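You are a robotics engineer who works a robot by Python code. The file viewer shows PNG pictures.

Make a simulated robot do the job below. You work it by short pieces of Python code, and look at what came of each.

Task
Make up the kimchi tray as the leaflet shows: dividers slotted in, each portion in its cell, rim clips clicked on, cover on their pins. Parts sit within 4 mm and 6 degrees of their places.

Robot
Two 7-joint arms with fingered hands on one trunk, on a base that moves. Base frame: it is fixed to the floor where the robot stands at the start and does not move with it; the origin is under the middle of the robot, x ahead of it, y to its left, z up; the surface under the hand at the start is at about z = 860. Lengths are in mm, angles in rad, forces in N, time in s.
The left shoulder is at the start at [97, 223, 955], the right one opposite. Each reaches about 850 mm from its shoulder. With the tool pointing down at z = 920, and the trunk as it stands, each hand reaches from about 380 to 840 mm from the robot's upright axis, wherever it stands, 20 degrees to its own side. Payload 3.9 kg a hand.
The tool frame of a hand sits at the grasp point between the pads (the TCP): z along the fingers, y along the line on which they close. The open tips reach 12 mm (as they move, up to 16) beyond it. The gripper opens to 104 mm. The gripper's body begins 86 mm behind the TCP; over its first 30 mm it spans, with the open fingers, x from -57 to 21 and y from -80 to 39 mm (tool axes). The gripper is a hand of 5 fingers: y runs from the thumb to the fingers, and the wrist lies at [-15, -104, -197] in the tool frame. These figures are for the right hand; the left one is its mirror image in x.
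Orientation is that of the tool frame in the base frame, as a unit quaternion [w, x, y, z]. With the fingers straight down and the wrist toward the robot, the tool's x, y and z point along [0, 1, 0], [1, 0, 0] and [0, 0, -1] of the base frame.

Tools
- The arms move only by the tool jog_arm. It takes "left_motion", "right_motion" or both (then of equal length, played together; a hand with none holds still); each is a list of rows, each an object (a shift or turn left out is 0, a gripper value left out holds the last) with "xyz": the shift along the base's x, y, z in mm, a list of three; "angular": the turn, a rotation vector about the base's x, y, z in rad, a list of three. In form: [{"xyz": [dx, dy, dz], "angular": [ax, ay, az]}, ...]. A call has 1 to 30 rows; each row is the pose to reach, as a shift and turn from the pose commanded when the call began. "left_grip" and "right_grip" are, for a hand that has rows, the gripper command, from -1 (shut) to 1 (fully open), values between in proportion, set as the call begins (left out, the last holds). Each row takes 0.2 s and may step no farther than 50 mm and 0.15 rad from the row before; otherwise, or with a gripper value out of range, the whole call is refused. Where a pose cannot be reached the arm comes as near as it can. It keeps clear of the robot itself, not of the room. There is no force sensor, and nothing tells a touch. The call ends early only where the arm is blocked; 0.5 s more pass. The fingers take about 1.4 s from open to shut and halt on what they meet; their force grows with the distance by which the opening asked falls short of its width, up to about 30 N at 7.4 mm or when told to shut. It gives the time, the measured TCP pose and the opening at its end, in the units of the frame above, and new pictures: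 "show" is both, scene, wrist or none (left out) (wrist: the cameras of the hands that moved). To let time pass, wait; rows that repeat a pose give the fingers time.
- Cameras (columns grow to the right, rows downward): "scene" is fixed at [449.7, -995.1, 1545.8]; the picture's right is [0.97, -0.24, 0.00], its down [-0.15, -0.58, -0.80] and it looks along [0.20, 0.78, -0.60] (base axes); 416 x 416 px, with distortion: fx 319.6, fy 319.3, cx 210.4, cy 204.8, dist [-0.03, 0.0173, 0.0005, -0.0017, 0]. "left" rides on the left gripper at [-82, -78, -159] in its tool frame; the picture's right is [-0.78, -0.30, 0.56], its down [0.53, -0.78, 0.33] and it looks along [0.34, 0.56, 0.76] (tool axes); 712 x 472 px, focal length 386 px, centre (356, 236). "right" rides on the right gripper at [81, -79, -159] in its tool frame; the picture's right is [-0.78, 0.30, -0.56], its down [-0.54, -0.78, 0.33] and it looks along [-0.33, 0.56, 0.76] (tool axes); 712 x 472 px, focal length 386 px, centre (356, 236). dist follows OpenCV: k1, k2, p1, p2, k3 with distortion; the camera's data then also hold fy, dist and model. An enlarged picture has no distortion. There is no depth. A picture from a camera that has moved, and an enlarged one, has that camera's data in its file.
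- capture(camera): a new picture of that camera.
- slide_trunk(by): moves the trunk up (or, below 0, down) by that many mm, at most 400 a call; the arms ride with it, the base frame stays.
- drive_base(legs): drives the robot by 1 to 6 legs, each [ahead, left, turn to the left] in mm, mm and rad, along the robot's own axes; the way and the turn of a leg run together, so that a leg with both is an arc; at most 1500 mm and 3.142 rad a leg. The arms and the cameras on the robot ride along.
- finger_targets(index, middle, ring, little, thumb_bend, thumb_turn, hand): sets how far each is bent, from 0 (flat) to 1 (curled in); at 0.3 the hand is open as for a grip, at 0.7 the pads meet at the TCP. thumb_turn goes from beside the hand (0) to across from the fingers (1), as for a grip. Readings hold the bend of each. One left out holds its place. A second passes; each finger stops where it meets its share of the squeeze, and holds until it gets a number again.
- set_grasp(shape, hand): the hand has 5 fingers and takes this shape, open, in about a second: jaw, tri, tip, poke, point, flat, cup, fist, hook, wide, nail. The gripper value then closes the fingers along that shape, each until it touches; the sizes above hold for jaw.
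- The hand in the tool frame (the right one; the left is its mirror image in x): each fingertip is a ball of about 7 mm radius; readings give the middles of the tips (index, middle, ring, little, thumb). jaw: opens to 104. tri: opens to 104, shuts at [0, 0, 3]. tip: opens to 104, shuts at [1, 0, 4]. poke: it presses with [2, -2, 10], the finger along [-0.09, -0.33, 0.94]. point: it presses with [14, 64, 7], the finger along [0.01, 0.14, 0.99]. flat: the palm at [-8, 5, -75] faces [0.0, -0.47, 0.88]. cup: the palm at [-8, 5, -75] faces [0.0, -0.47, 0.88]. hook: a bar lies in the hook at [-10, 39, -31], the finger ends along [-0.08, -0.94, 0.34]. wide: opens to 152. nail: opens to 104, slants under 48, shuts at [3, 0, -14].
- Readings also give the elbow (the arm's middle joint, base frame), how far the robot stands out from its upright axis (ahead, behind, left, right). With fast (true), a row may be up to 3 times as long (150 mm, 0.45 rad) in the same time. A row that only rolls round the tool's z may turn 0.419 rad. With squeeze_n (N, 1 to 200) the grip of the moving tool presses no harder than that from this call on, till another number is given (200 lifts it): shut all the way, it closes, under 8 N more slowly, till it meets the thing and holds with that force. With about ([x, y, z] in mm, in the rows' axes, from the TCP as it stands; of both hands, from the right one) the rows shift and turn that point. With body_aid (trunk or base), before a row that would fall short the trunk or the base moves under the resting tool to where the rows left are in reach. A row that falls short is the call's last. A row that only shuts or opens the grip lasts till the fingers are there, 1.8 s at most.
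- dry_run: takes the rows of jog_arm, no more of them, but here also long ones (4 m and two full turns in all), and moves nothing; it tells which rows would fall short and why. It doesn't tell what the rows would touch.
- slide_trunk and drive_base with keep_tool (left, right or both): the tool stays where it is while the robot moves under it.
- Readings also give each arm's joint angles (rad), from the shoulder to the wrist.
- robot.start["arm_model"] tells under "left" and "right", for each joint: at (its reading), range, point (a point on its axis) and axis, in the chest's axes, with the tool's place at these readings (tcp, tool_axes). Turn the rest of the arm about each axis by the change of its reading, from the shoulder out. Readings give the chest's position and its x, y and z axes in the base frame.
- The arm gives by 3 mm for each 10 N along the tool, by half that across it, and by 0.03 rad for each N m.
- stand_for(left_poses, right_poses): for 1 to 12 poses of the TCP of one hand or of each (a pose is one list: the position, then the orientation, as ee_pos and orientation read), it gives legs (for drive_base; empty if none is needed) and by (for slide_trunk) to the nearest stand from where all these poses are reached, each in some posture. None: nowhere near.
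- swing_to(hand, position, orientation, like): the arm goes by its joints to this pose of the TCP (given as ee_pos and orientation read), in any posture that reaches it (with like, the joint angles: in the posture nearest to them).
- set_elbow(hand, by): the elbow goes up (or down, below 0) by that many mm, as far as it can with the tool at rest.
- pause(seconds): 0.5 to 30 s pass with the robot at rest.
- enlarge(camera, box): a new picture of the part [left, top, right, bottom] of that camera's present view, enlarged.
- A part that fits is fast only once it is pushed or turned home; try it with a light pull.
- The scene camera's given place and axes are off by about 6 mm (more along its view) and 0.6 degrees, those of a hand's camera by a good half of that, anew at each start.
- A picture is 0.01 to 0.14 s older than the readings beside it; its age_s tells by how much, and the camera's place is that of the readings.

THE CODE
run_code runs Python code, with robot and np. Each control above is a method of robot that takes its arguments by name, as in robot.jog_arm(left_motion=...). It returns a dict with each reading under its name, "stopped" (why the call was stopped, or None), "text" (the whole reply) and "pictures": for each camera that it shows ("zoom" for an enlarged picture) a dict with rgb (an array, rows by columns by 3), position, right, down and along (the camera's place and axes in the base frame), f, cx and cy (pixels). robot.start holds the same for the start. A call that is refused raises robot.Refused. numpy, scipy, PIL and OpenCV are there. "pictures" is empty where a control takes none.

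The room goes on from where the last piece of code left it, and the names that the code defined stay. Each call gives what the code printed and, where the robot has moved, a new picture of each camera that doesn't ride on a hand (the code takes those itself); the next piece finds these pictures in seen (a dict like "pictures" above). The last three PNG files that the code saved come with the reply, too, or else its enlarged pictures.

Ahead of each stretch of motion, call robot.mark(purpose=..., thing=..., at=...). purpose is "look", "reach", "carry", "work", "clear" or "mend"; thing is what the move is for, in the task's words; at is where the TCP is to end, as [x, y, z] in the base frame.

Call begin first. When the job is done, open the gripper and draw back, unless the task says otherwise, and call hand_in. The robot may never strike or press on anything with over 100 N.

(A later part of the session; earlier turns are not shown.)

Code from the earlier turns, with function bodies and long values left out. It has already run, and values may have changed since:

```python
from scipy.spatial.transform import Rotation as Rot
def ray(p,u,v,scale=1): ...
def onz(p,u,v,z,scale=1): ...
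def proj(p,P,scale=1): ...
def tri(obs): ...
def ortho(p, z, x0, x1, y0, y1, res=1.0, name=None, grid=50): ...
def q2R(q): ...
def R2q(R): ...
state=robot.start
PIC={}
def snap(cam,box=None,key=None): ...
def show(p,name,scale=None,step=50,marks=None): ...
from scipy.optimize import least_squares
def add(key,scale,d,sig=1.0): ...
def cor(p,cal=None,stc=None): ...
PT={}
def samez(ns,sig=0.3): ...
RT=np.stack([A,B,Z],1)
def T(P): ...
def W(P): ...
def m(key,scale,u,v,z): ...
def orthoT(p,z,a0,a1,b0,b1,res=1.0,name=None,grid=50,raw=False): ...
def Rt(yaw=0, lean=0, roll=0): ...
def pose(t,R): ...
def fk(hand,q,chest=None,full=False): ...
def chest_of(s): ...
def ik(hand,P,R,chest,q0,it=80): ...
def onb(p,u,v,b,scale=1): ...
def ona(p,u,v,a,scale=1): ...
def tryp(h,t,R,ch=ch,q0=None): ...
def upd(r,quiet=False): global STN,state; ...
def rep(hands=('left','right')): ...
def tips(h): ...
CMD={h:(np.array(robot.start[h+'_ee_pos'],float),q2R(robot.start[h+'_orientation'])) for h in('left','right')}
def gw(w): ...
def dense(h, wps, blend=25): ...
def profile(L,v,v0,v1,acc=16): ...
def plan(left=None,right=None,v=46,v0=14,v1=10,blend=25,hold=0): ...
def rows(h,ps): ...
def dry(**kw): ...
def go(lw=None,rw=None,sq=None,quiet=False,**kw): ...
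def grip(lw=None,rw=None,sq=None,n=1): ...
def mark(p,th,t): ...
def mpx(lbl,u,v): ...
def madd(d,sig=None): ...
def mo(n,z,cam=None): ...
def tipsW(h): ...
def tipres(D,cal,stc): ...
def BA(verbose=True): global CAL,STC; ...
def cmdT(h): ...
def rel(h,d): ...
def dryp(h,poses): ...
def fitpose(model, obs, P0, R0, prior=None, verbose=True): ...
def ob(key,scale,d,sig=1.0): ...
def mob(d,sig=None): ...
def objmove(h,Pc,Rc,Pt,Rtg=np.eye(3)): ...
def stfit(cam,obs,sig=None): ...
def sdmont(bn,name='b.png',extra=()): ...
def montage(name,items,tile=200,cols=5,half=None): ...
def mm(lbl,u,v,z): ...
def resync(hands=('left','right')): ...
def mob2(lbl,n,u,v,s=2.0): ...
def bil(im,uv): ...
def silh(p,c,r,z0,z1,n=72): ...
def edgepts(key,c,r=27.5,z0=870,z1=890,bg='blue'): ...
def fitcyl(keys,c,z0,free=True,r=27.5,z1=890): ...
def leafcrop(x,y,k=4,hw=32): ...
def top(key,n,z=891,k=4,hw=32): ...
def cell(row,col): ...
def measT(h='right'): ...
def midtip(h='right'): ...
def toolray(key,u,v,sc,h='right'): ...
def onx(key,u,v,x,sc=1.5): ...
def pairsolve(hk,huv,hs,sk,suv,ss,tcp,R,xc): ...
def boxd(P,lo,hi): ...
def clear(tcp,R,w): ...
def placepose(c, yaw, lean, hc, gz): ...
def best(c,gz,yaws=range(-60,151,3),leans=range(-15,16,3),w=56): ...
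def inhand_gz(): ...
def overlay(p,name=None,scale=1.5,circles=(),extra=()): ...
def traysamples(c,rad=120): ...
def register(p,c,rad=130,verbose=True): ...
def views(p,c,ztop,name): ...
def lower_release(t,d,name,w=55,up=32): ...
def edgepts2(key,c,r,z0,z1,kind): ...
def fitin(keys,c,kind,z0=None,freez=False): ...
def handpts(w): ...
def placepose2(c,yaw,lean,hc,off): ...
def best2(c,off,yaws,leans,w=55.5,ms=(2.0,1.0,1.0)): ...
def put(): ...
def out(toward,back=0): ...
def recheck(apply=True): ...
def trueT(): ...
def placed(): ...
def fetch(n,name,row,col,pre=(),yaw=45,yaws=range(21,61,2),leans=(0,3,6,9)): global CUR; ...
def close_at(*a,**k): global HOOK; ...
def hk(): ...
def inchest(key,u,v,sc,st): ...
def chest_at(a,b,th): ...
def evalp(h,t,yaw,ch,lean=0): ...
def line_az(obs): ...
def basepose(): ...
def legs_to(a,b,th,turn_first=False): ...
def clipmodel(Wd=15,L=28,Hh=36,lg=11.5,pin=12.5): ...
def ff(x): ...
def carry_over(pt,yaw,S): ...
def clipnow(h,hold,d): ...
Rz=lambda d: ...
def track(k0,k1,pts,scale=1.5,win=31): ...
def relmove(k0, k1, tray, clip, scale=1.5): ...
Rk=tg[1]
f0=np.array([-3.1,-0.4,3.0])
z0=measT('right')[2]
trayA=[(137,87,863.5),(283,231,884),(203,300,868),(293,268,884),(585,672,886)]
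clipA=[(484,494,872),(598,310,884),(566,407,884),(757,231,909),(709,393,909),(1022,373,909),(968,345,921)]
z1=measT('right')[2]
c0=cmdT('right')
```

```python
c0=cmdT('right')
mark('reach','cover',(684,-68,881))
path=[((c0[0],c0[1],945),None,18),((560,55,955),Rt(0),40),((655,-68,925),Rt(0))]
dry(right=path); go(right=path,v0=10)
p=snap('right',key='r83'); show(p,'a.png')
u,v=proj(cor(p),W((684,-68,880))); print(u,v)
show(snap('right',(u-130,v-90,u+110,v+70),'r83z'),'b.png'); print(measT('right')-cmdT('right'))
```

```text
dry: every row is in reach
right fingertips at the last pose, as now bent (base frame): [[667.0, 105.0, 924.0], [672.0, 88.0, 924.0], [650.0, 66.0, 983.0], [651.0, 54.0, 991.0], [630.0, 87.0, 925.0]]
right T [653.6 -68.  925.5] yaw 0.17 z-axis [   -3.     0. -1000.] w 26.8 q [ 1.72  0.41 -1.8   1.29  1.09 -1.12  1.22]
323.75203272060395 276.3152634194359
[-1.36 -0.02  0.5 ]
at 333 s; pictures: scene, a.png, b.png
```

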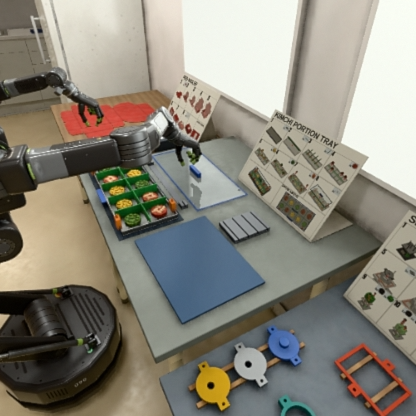

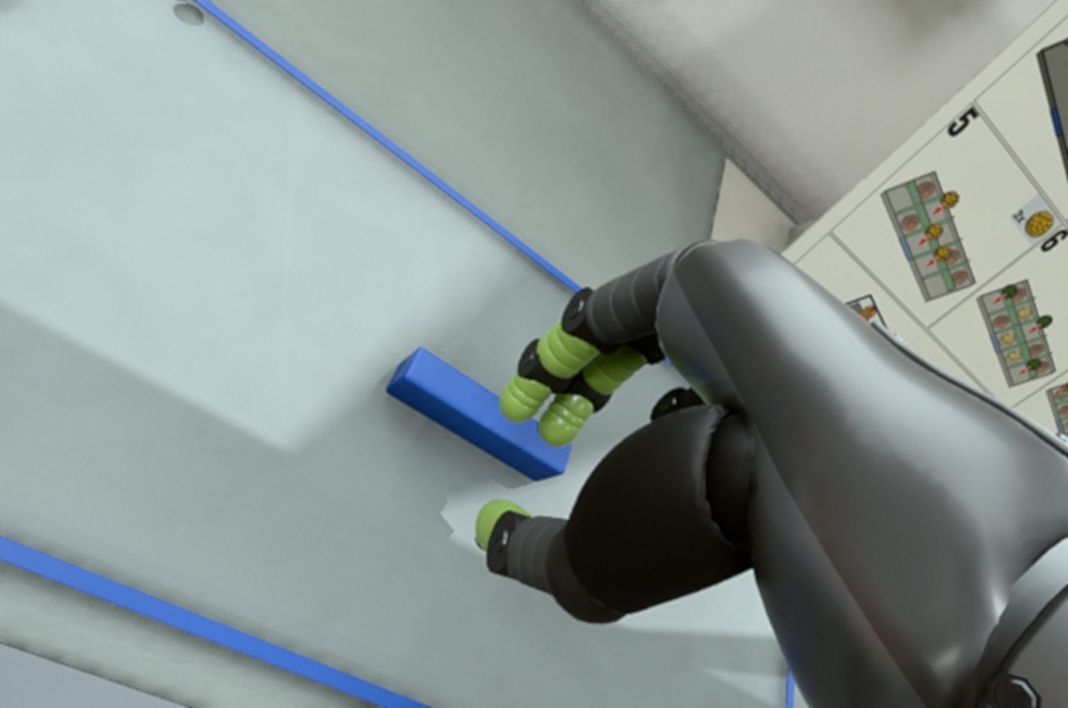

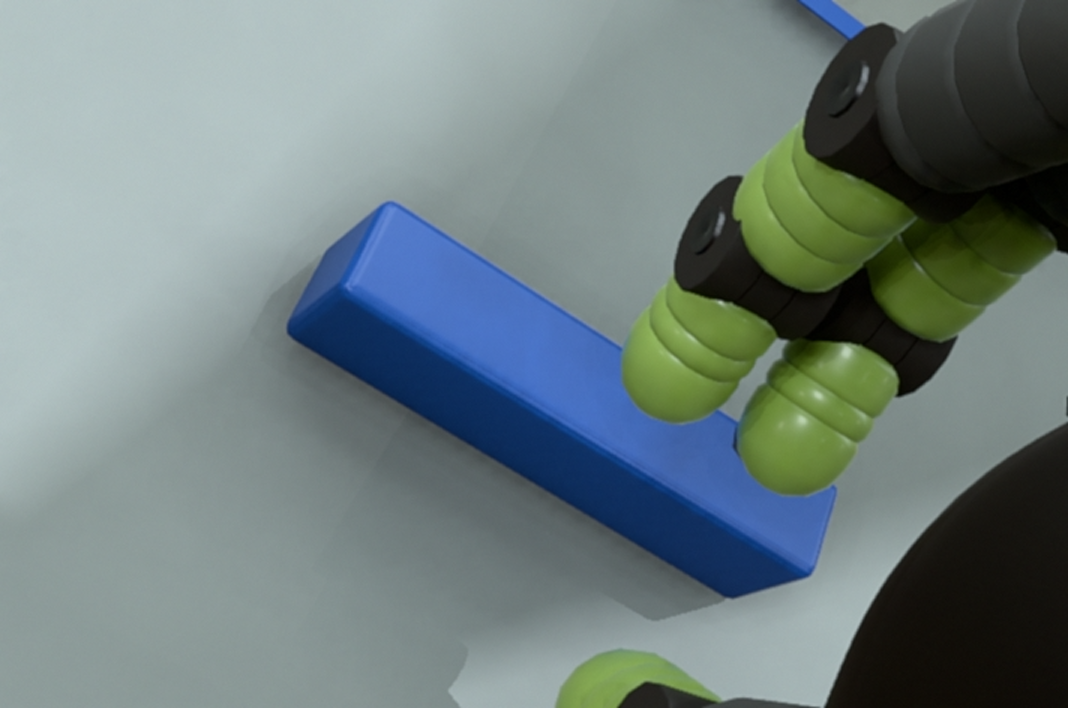

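```python
for nm,(u,v,z) in dict(tFL=(388,197,886.3),tNL=(340,290,886.3),tNR=(812,577,886.3),tFR=(840,490,886.3),bNL=(284,332,865.8),bNR=(730,601,865.8)).items(): print(nm,m('r83z',1.5,u,v,z))
for u,v in [(0,560),(385,706),(205,0),(580,287),(188,14)]: print((u,v),m('r83',1.5,u,v,866.2))
HM={'tFL':(7.3,39.5,0),'tNL':(-7.3,39.5,0),'tNR':(-7.3,-39.5,0),'tFR':(7.3,-39.5,0),'bNL':(-7.3,39.5,-20.5),'bNR':(-7.3,-39.5,-20.5)}
PH,RH=fitpose(HM,ob('r83z',1.5,dict(tFL=(388,197),tNL=(340,290),tNR=(812,577),tFR=(840,490),bNL=(284,332),bNR=(730,601)),1.5),np.array([684,-68.6,886.3]),np.eye(3),[8,8,1.5,1,1,10])
```

```text
tFL [690.8 -29.2 886.3]
tNL [675.6 -29.4 886.3]
tNR [ 676.2 -108.5  886.3]
tFR [ 690.8 -108.7  886.3]
bNL [676.1 -29.5 865.8]
bNR [ 675.9 -108.3  865.8]
(0, 560) [577.1  39.1 866.2]
(385, 706) [577.8 -80.1 866.2]
(205, 0) [787.1 116.4 866.2]
(580, 287) [788.6 -95.7 866.2]
(188, 14) [774.8 115.8 866.2]
pos [683.15 -68.8  886.63] rot deg (a,b,z) [-0.04 -0.13  0.1 ] sd [0.43 0.28 0.79 0.77 0.85 0.54] res [0.9 1.  0.5 0.5 0.5 0.5]
at 333 s; pictures: none, as the robot has not moved
```

```python
gH=np.array([684.3,-68.5,881.3]); c=gH-np.array([-1.2,0,1.0]); R=Rt(0.3)
go(right=[((c[0],c[1],912),R,10),(tuple(c),R)],v=28)
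print(tips('right')[[0,1,4]])
show(snap('right',(200,190,460,400),'r84z'),'a.png')
```

```text
right T [682.4 -69.2 882.3] yaw 0.08 z-axis [   -3.     0. -1000.] w 26.8 q [ 1.62  0.35 -1.79  1.09  1.07 -1.02  1.14]
[[702.08 -61.11 877.55]
 [702.11 -78.51 878.04]
 [660.7  -69.17 879.96]]
at 334 s; pictures: scene, a.png
```

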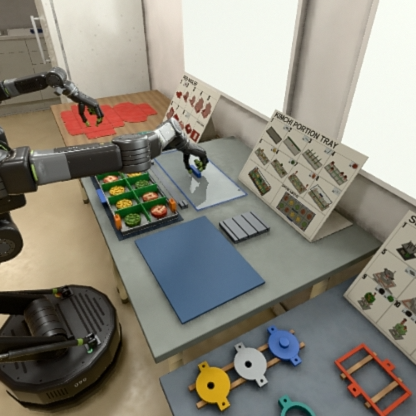

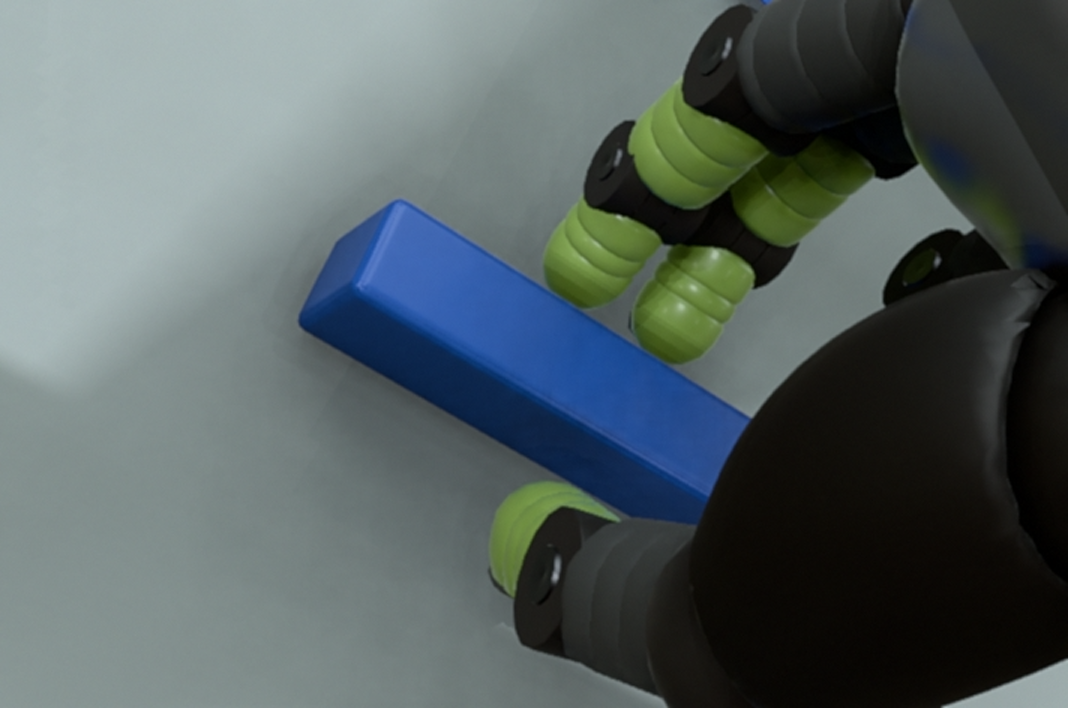

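```python
o=ob('r84z',1.5,dict(tFL=(399,194),tNL=(351,288),bNL=(295,324)),1.5)
P2,R2=fitpose(HM,o,PH,RH,[8,8,1.0,.3,.3,.5])
tg=np.array([P2[0]+1.0,P2[1]+0.3,P2[2]-5.2]); print(tg-measT('right'))
close_at(tg,9,19); print(state['right_fingertips'])
p0=snap('right',key='r85'); snap('right',(200,190,460,400),'r85z')
mark('carry','cover',(409.8,-77,926))
c0=cmdT('right')
go(right=[((c0[0],c0[1],c0[2]+30),None)],v=12,v0=5,v1=8)
print(measT('right')-cmdT('right'),state['right_fingertips'])
p=snap('right',key='r86'); snap('right',(200,190,460,400),'r86z'); show(p0,'a.png'); show(p,'b.png'); show(snap('scene',(130,120,270,230),'s86'),'c.png')
```

```text
pos [684.02 -67.72 886.97] rot deg (a,b,z) [-0.   -0.01 -0.01] sd [0.53 0.31 0.98 0.3  0.3  0.49] res [1.1 0.8 0.4]
[ 2.62  1.82 -0.53]
corr [ 2.6  1.8 -0.5]
right T [685.5 -66.7 881.9] yaw 0.08 z-axis [   -3.     0. -1000.] w 16.4 q [ 1.62  0.33 -1.79  1.07  1.08 -1.02  1.13]
[[9.7, 13.2, 3.1], [-9.0, 13.5, 3.6], [-25.0, -7.5, -57.7], [-35.8, -8.5, -65.9], [0.2, -12.7, 2.5]]
right T [686.8 -66.5 912.2] yaw 0.08 z-axis [   -3.     0. -1000.] w 13.9 q [ 1.69  0.34 -1.8   1.1   1.13 -1.06  1.12]
[-1.32  0.16  2.43] [[9.7, 13.2, 3.1], [-9.0, 13.5, 3.6], [-25.1, -4.0, -65.0], [-37.0, -6.1, -69.8], [0.2, -12.7, 2.5]]
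at 336 s; pictures: scene, a.png, b.png, c.png
```

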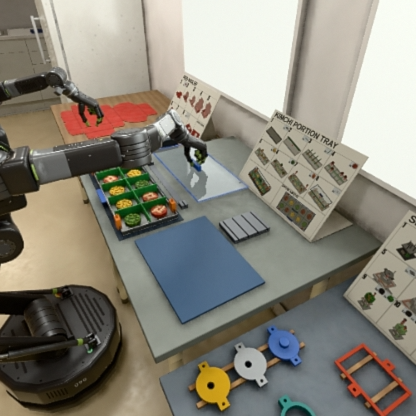

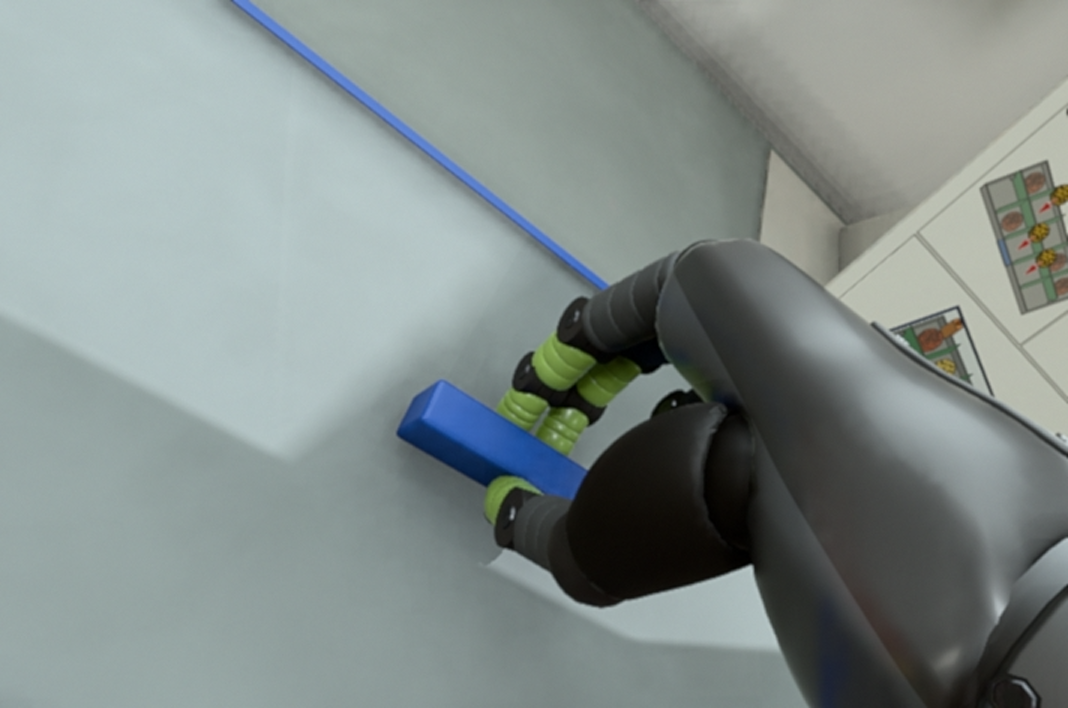

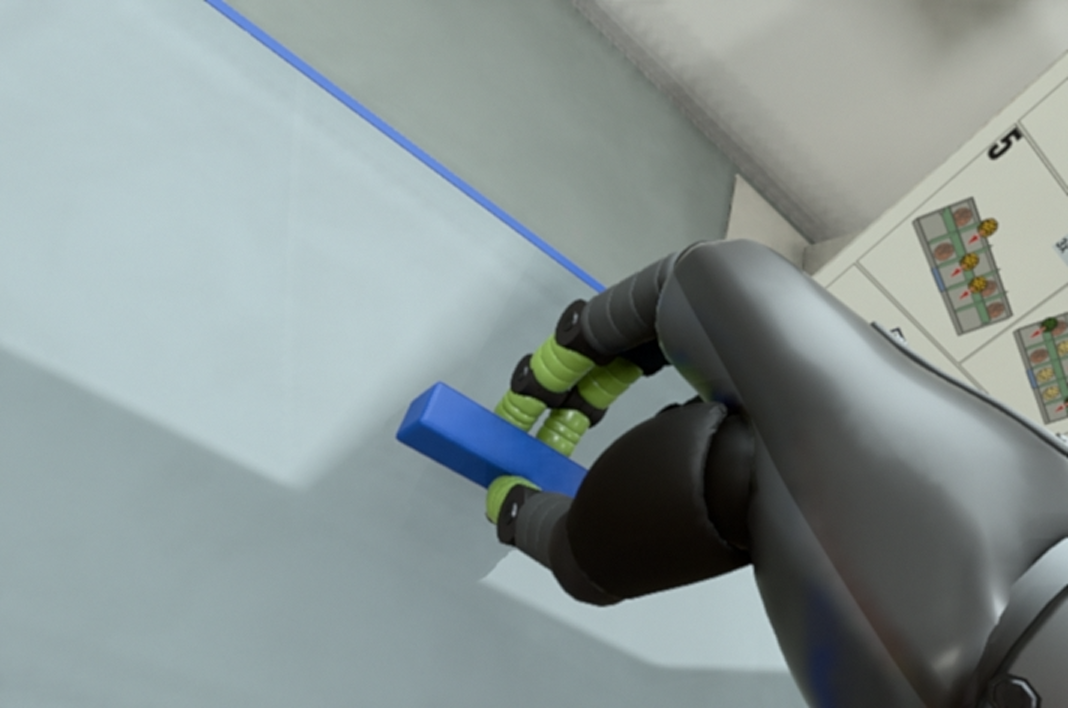

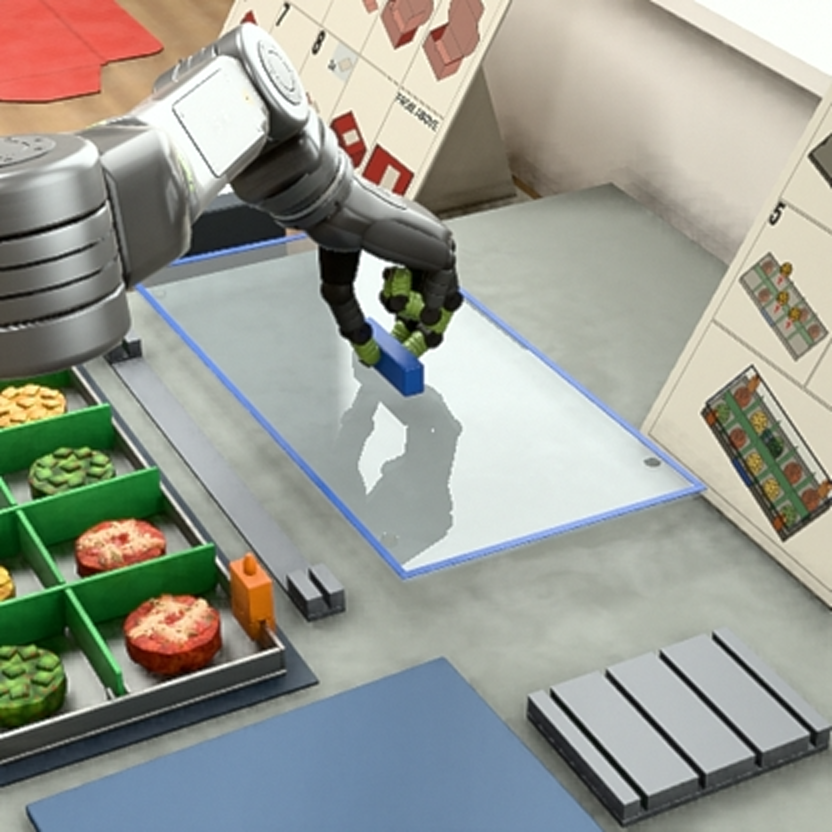

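```python
CM=dict(HM); zt=-20.1
CM.update(cNR=(-105.5,-227,zt),cFR=(105.5,-227,zt),cNL=(-105.5,227,zt),cFL=(105.5,227,zt),oNR=(-92.9,-184.6,zt-.4),oFR=(92.9,-184.6,zt-.4),oNL=(-92.9,184.6,zt-.4),oFL=(92.9,184.6,zt-.4))
show(PIC['r86z'],'a.png')
o=ob('s86',2,dict(cNR=(404,579),cFR=(707,490),cNL=(135,285),oFR=(652,462)),1.0)
P3,R3=fitpose(CM,o,measT('right')+[-1,-1,5],np.eye(3),[1.5,1.5,1.5,10,10,10])
for k in('cNR','cFR','cNL','cFL'): print(k,(R3@CM[k]+P3).round(1))
```

```text
pos [687.54 -69.71 911.03] rot deg (a,b,z) [-2.73  0.16 -0.55] sd [1.17 1.72 1.5  0.54 0.92 0.59] res [1.8 1.3 1.5 0.8]
cNR [ 579.8 -296.4  902.1]
cFR [ 790.8 -298.4  901.5]
cNL [584.1 157.1 880.4]
cFL [795.1 155.  879.9]
at 336 s; pictures: a.png
```

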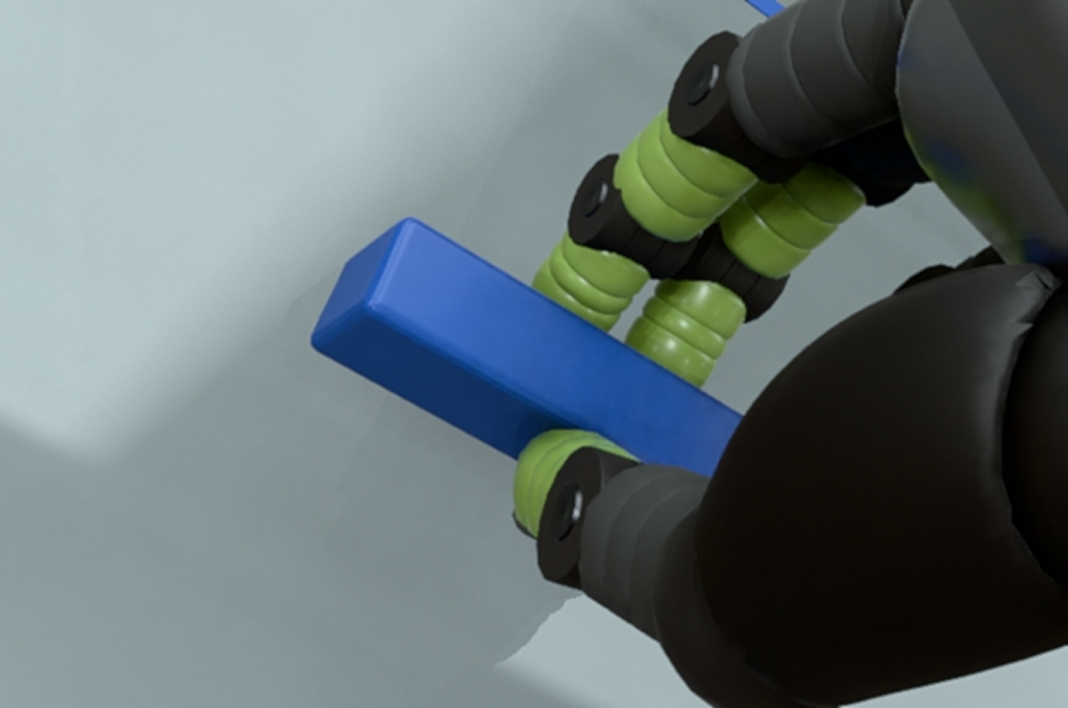

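```python
def bluestrip(key,rows):
    im=PIC[key]['rgb'].astype(float); s=im[...,2]-0.5*(im[...,0]+im[...,1]); out=[]
    for v in rows:
        r=s[v,:430]; i=int(np.argmax(r)); lo,hi=max(0,i-14),i+15; w=np.clip(r[lo:hi]-25,0,None)
        if r[i]>50: out.append(((w*np.arange(lo,hi)[:len(w)]).sum()/w.sum(),v))
    return np.array(out)
def fitcover(obs,lines,P0,R0,prior):
    def f(x):
        R=Rot.from_rotvec(x[3:]/100).as_matrix()@R0; P=P0+x[:3]; res=[]
        for k,n,u,v,s in obs: res.append((proj(cor(PIC[k]),W(R@np.array(CM[n])+P))-(u,v))/s)
        for k,A,B,pts,s in lines:
            a,b=[proj(cor(PIC[k]),W(R@np.array(q)+P)) for q in(A,B)]; t=(b-a)/np.linalg.norm(b-a)
            res.append(((pts-a)@np.array([-t[1],t[0]]))/s)
        res.append(x/np.array(prior)); return np.concatenate(res)
    s=least_squares(f,np.zeros(6),loss='soft_l1',f_scale=2); x=s.x; R=Rot.from_rotvec(x[3:]/100).as_matrix()@R0
    sd=np.sqrt(np.diag(np.linalg.inv(s.jac.T@s.jac))); sd[3:]*=.573
    print('pos',(P0+x[:3]).round(1),'rot',np.degrees(Rot.from_matrix(R).as_rotvec()).round(2),'sd',sd.round(2),'res',np.abs(s.fun[:-6]).max().round(1)); return P0+x[:3],R
EA,EB=(102.7,170,zt),(102.7,-50,zt)
show(PIC['r85z'],'a.png')
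tr=track('r86z','r85z',[(408,217),(367,306),(311,344),(345,265)]); print(tr)
h86=dict(tFL=(409,213),tNL=(363,307),bNL=(306,345))
h85={k:(v[0]+1.5*t[2],v[1]+1.5*t[3]) for (k,v),t in zip(h86.items(),tr)}
for k,h,Pz in(('r85',h85,np.array([684.5,-67.7,886.6])),('r86',h86,np.array([685.5,-67.7,916.5]))):
    pts=bluestrip(k,[3,60,120,180]); print(pts.round(1).tolist())
    fitcover(ob(k+'z',1.5,h,1.0),[(k,EA,EB,pts,0.3)],Pz,np.eye(3),[3,3,0.7,10,1.0,10])
```

```text
[[272.   144.     2.78  -3.52   0.97]
 [244.   204.     1.81  -2.54   0.99]
 [207.   229.     0.65  -4.42   0.98]
 [230.   176.     0.85  -3.95   1.  ]]
[[163.5, 3.0], [236.1, 60.0], [312.5, 120.0], [388.7, 180.0]]
pos [683.5 -67.9 886.8] rot [-0.21  0.22 -0.16] sd [0.49 0.21 0.63 0.74 0.22 0.78] res 1.7
[[145.9, 3.0], [222.6, 60.0], [303.2, 120.0], [383.7, 180.0]]
pos [685.2 -67.7 916.5] rot [-1.61  1.12  0.28] sd [0.47 0.22 0.64 0.74 0.23 0.77] res 1.5
at 336 s; pictures: a.png
```

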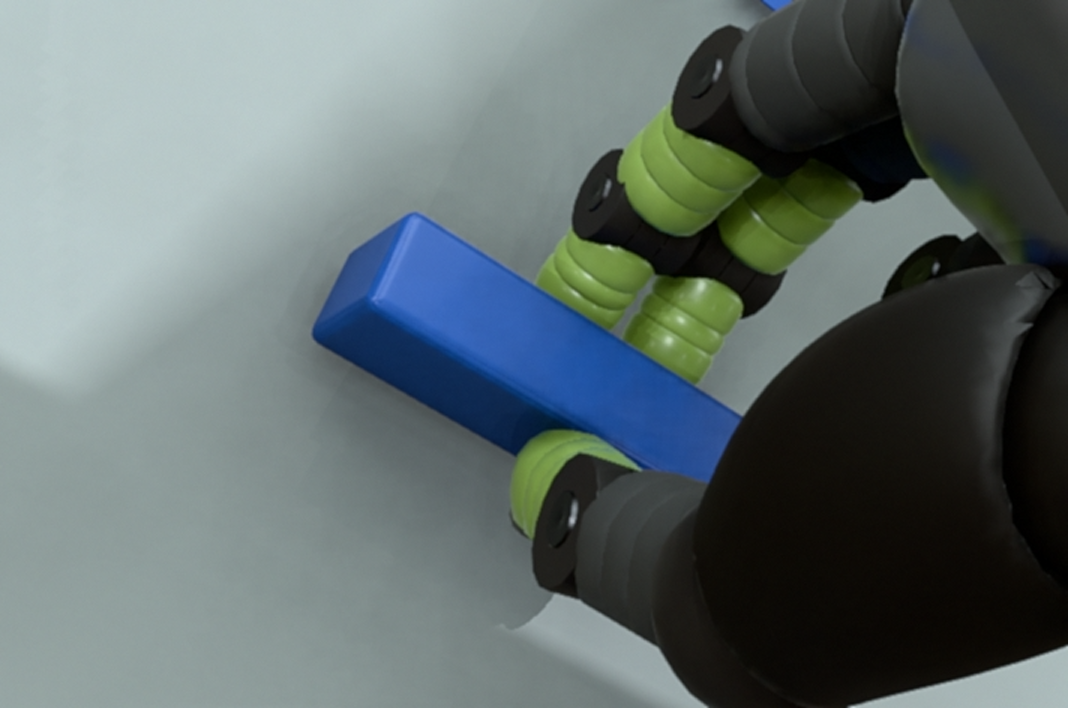

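```python
c0=cmdT('right'); R0=CMD['right'][1]
Rc=RT@Rot.from_rotvec(np.radians([1.9,-0.6,0])).as_matrix()@RT.T@R0
path=[((c0[0]-5,c0[1],966),Rc,30),((450,-75,968),Rc,25),((412,-75.5,958),Rc)]
dry(right=path); go(right=path,v=34,v0=8,v1=6,hold=1)
print(measT('right')-cmdT('right'),state['right_fingertips'])
p=snap('right',key='r87'); snap('right',(200,190,460,400),'r87z'); show(p,'a.png'); show(snap('scene',(70,130,200,250),'s87'),'b.png'); show(PIC['r87z'],'c.png')
```

```text
dry: every row is in reach
right fingertips at the last pose, as now bent (base frame): [[426.0, 38.0, 958.0], [431.0, 21.0, 957.0], [418.0, -2.0, 1025.0], [419.0, -14.0, 1029.0], [403.0, 23.0, 958.0]]
right T [410.  -76.5 960.3] yaw 0.16 z-axis [  14.   34. -999.] w 13.9 q [ 1.87  0.61 -1.78  2.27  1.03 -1.55  1.89]
[-2.01 -1.02  2.3 ] [[9.1, 12.6, 2.4], [-9.0, 13.5, 3.6], [-25.1, -4.0, -65.0], [-37.0, -6.1, -69.8], [-0.5, -12.2, 2.0]]
at 339 s; pictures: scene, a.png, b.png, c.png
```

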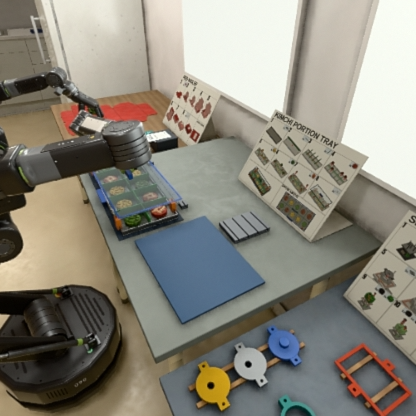

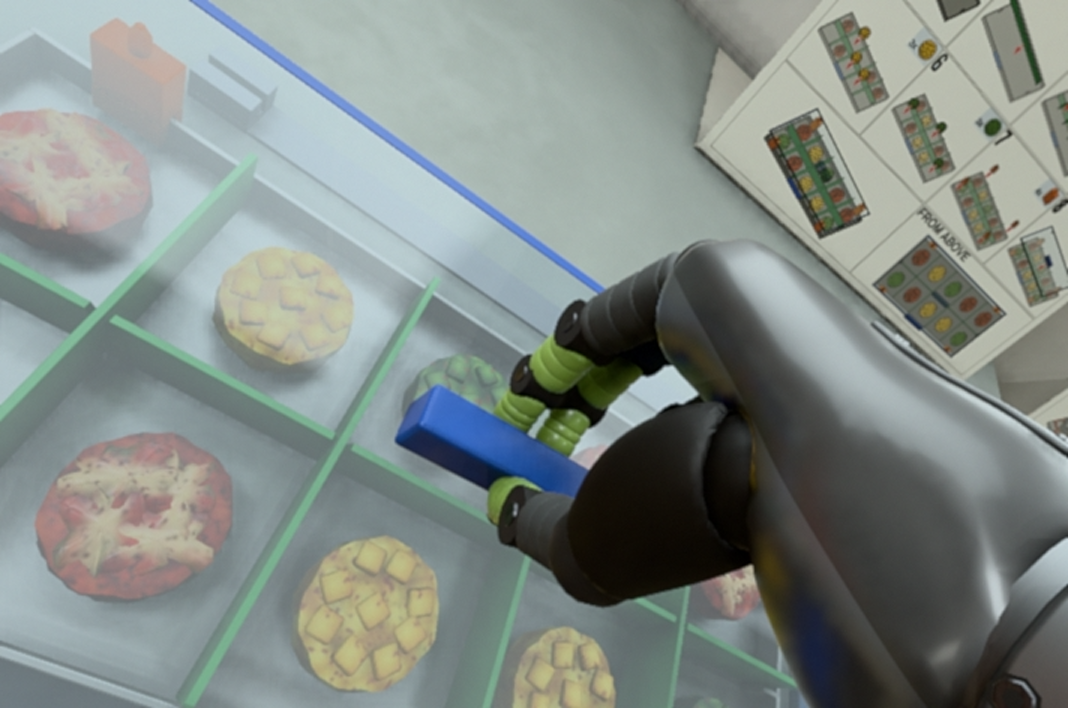

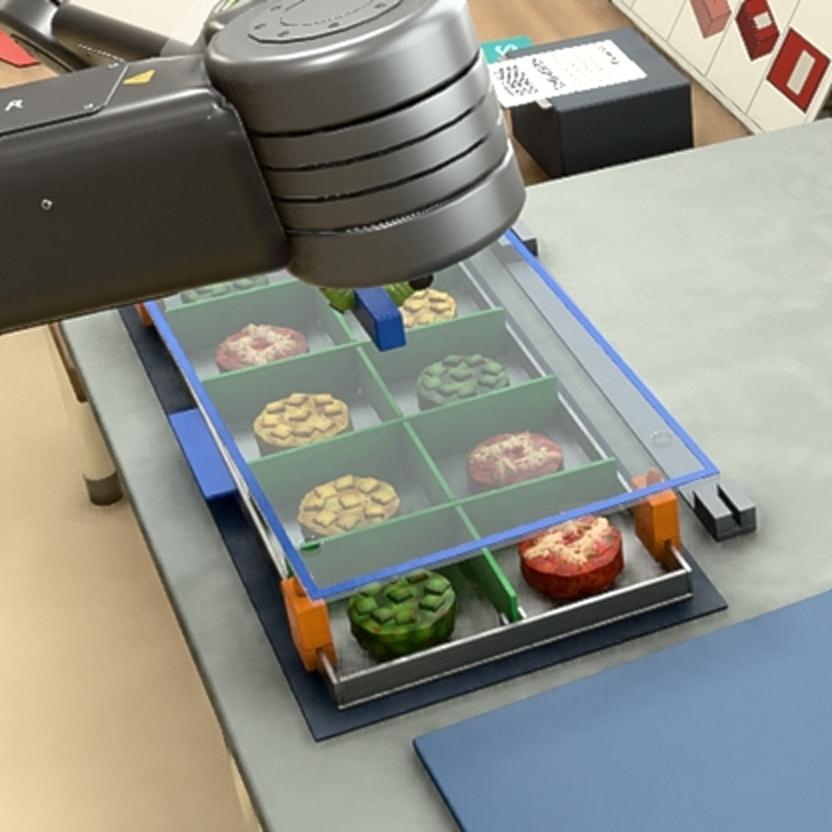

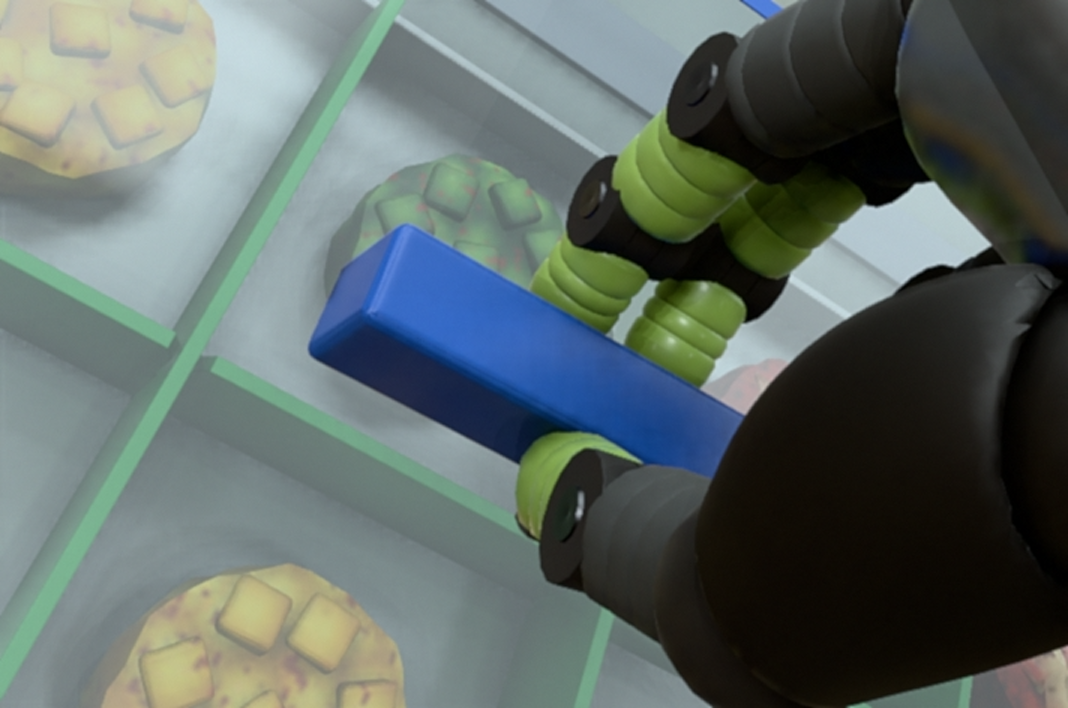

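```python
d=register(PIC['r87'],(420,0),170); overlay(PIC['r87'],'c.png')
show(snap('scene',(105,185,190,250),'s87a'),'a.png',scale=2.4); show(snap('right',(0,0,180,120),'r87a'),'b.png'); print(PIC['s87a']['rgb'].shape)
```

```text
tray seen shifted by [0.5 3.7 0.4] score 15.5
(416, 416, 3)
at 339 s; pictures: c.png, a.png, b.png
```

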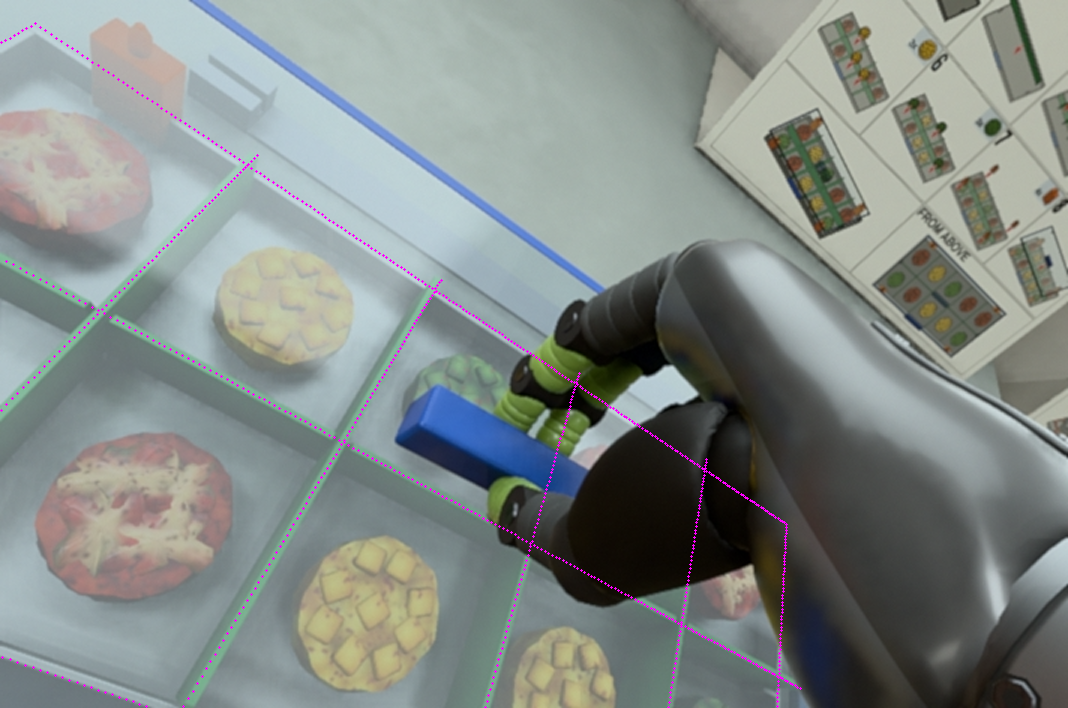

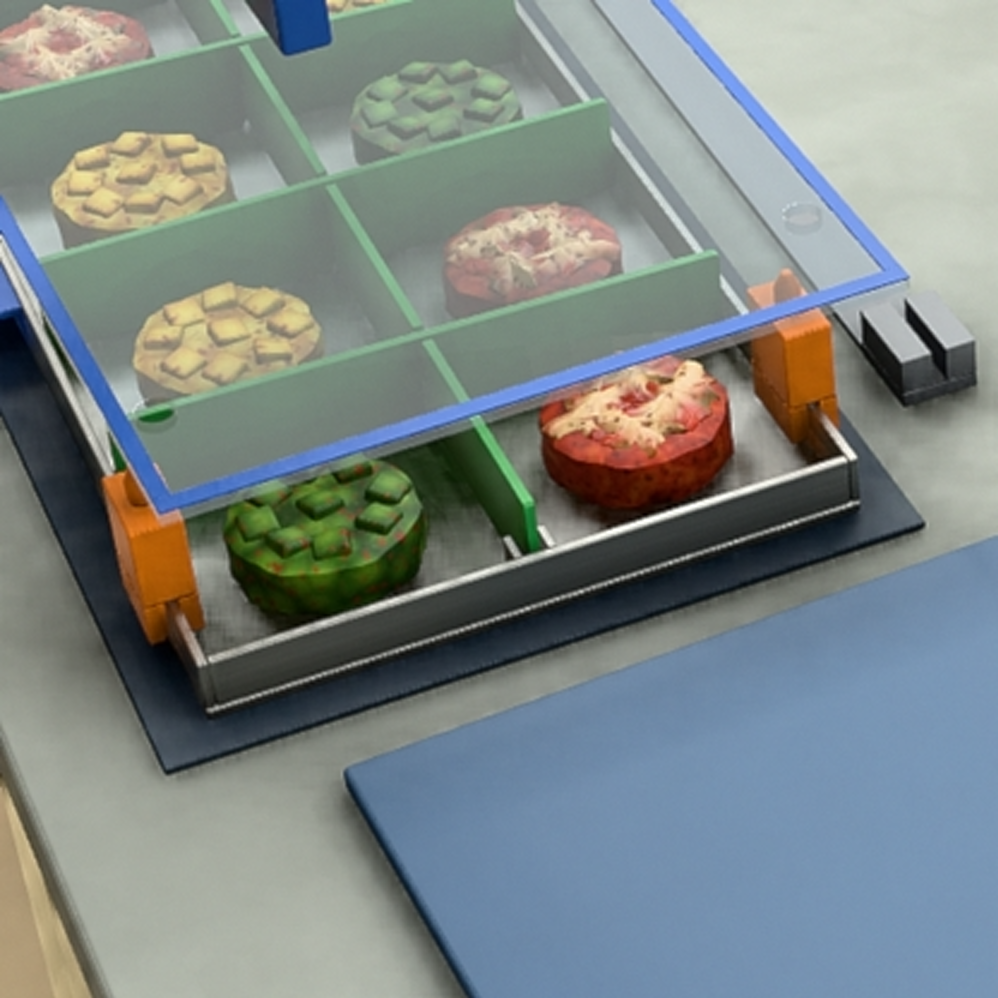

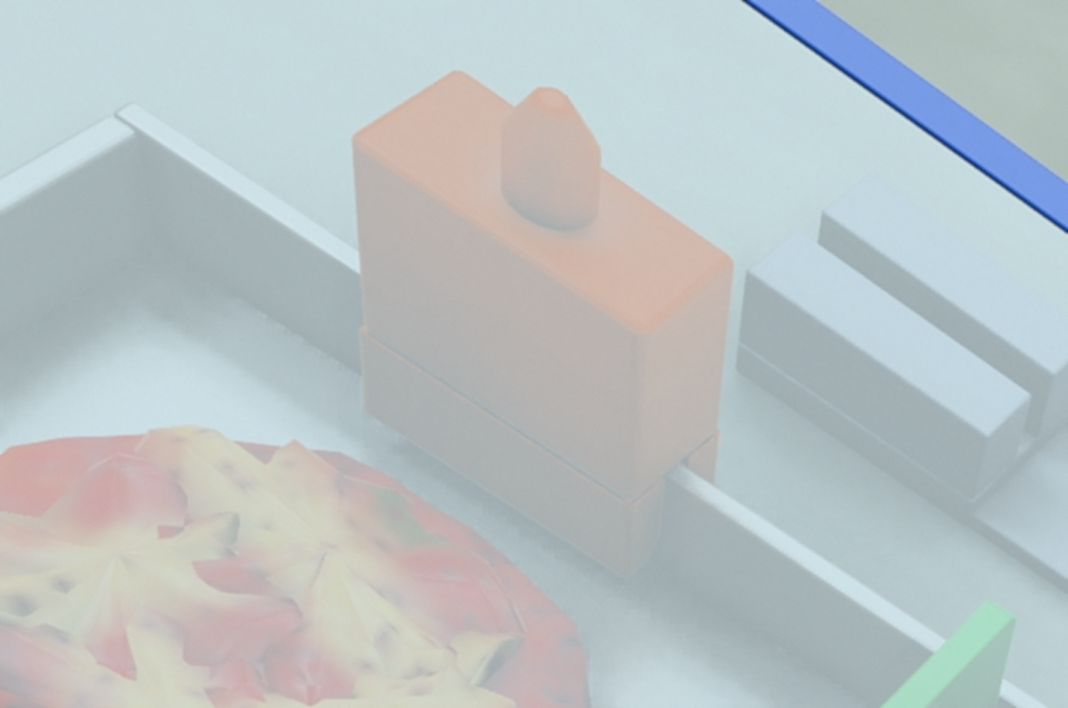

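```python
show(snap('scene',(85,160,155,230),'s87b'),'a.png',scale=2.4); show(snap('scene',(100,200,150,250),'s87c'),'b.png',scale=2.4); show(snap('scene',(145,180,195,230),'s87d'),'c.png',scale=2.4)
```

```text
at 339 s; pictures: a.png, b.png, c.png
```

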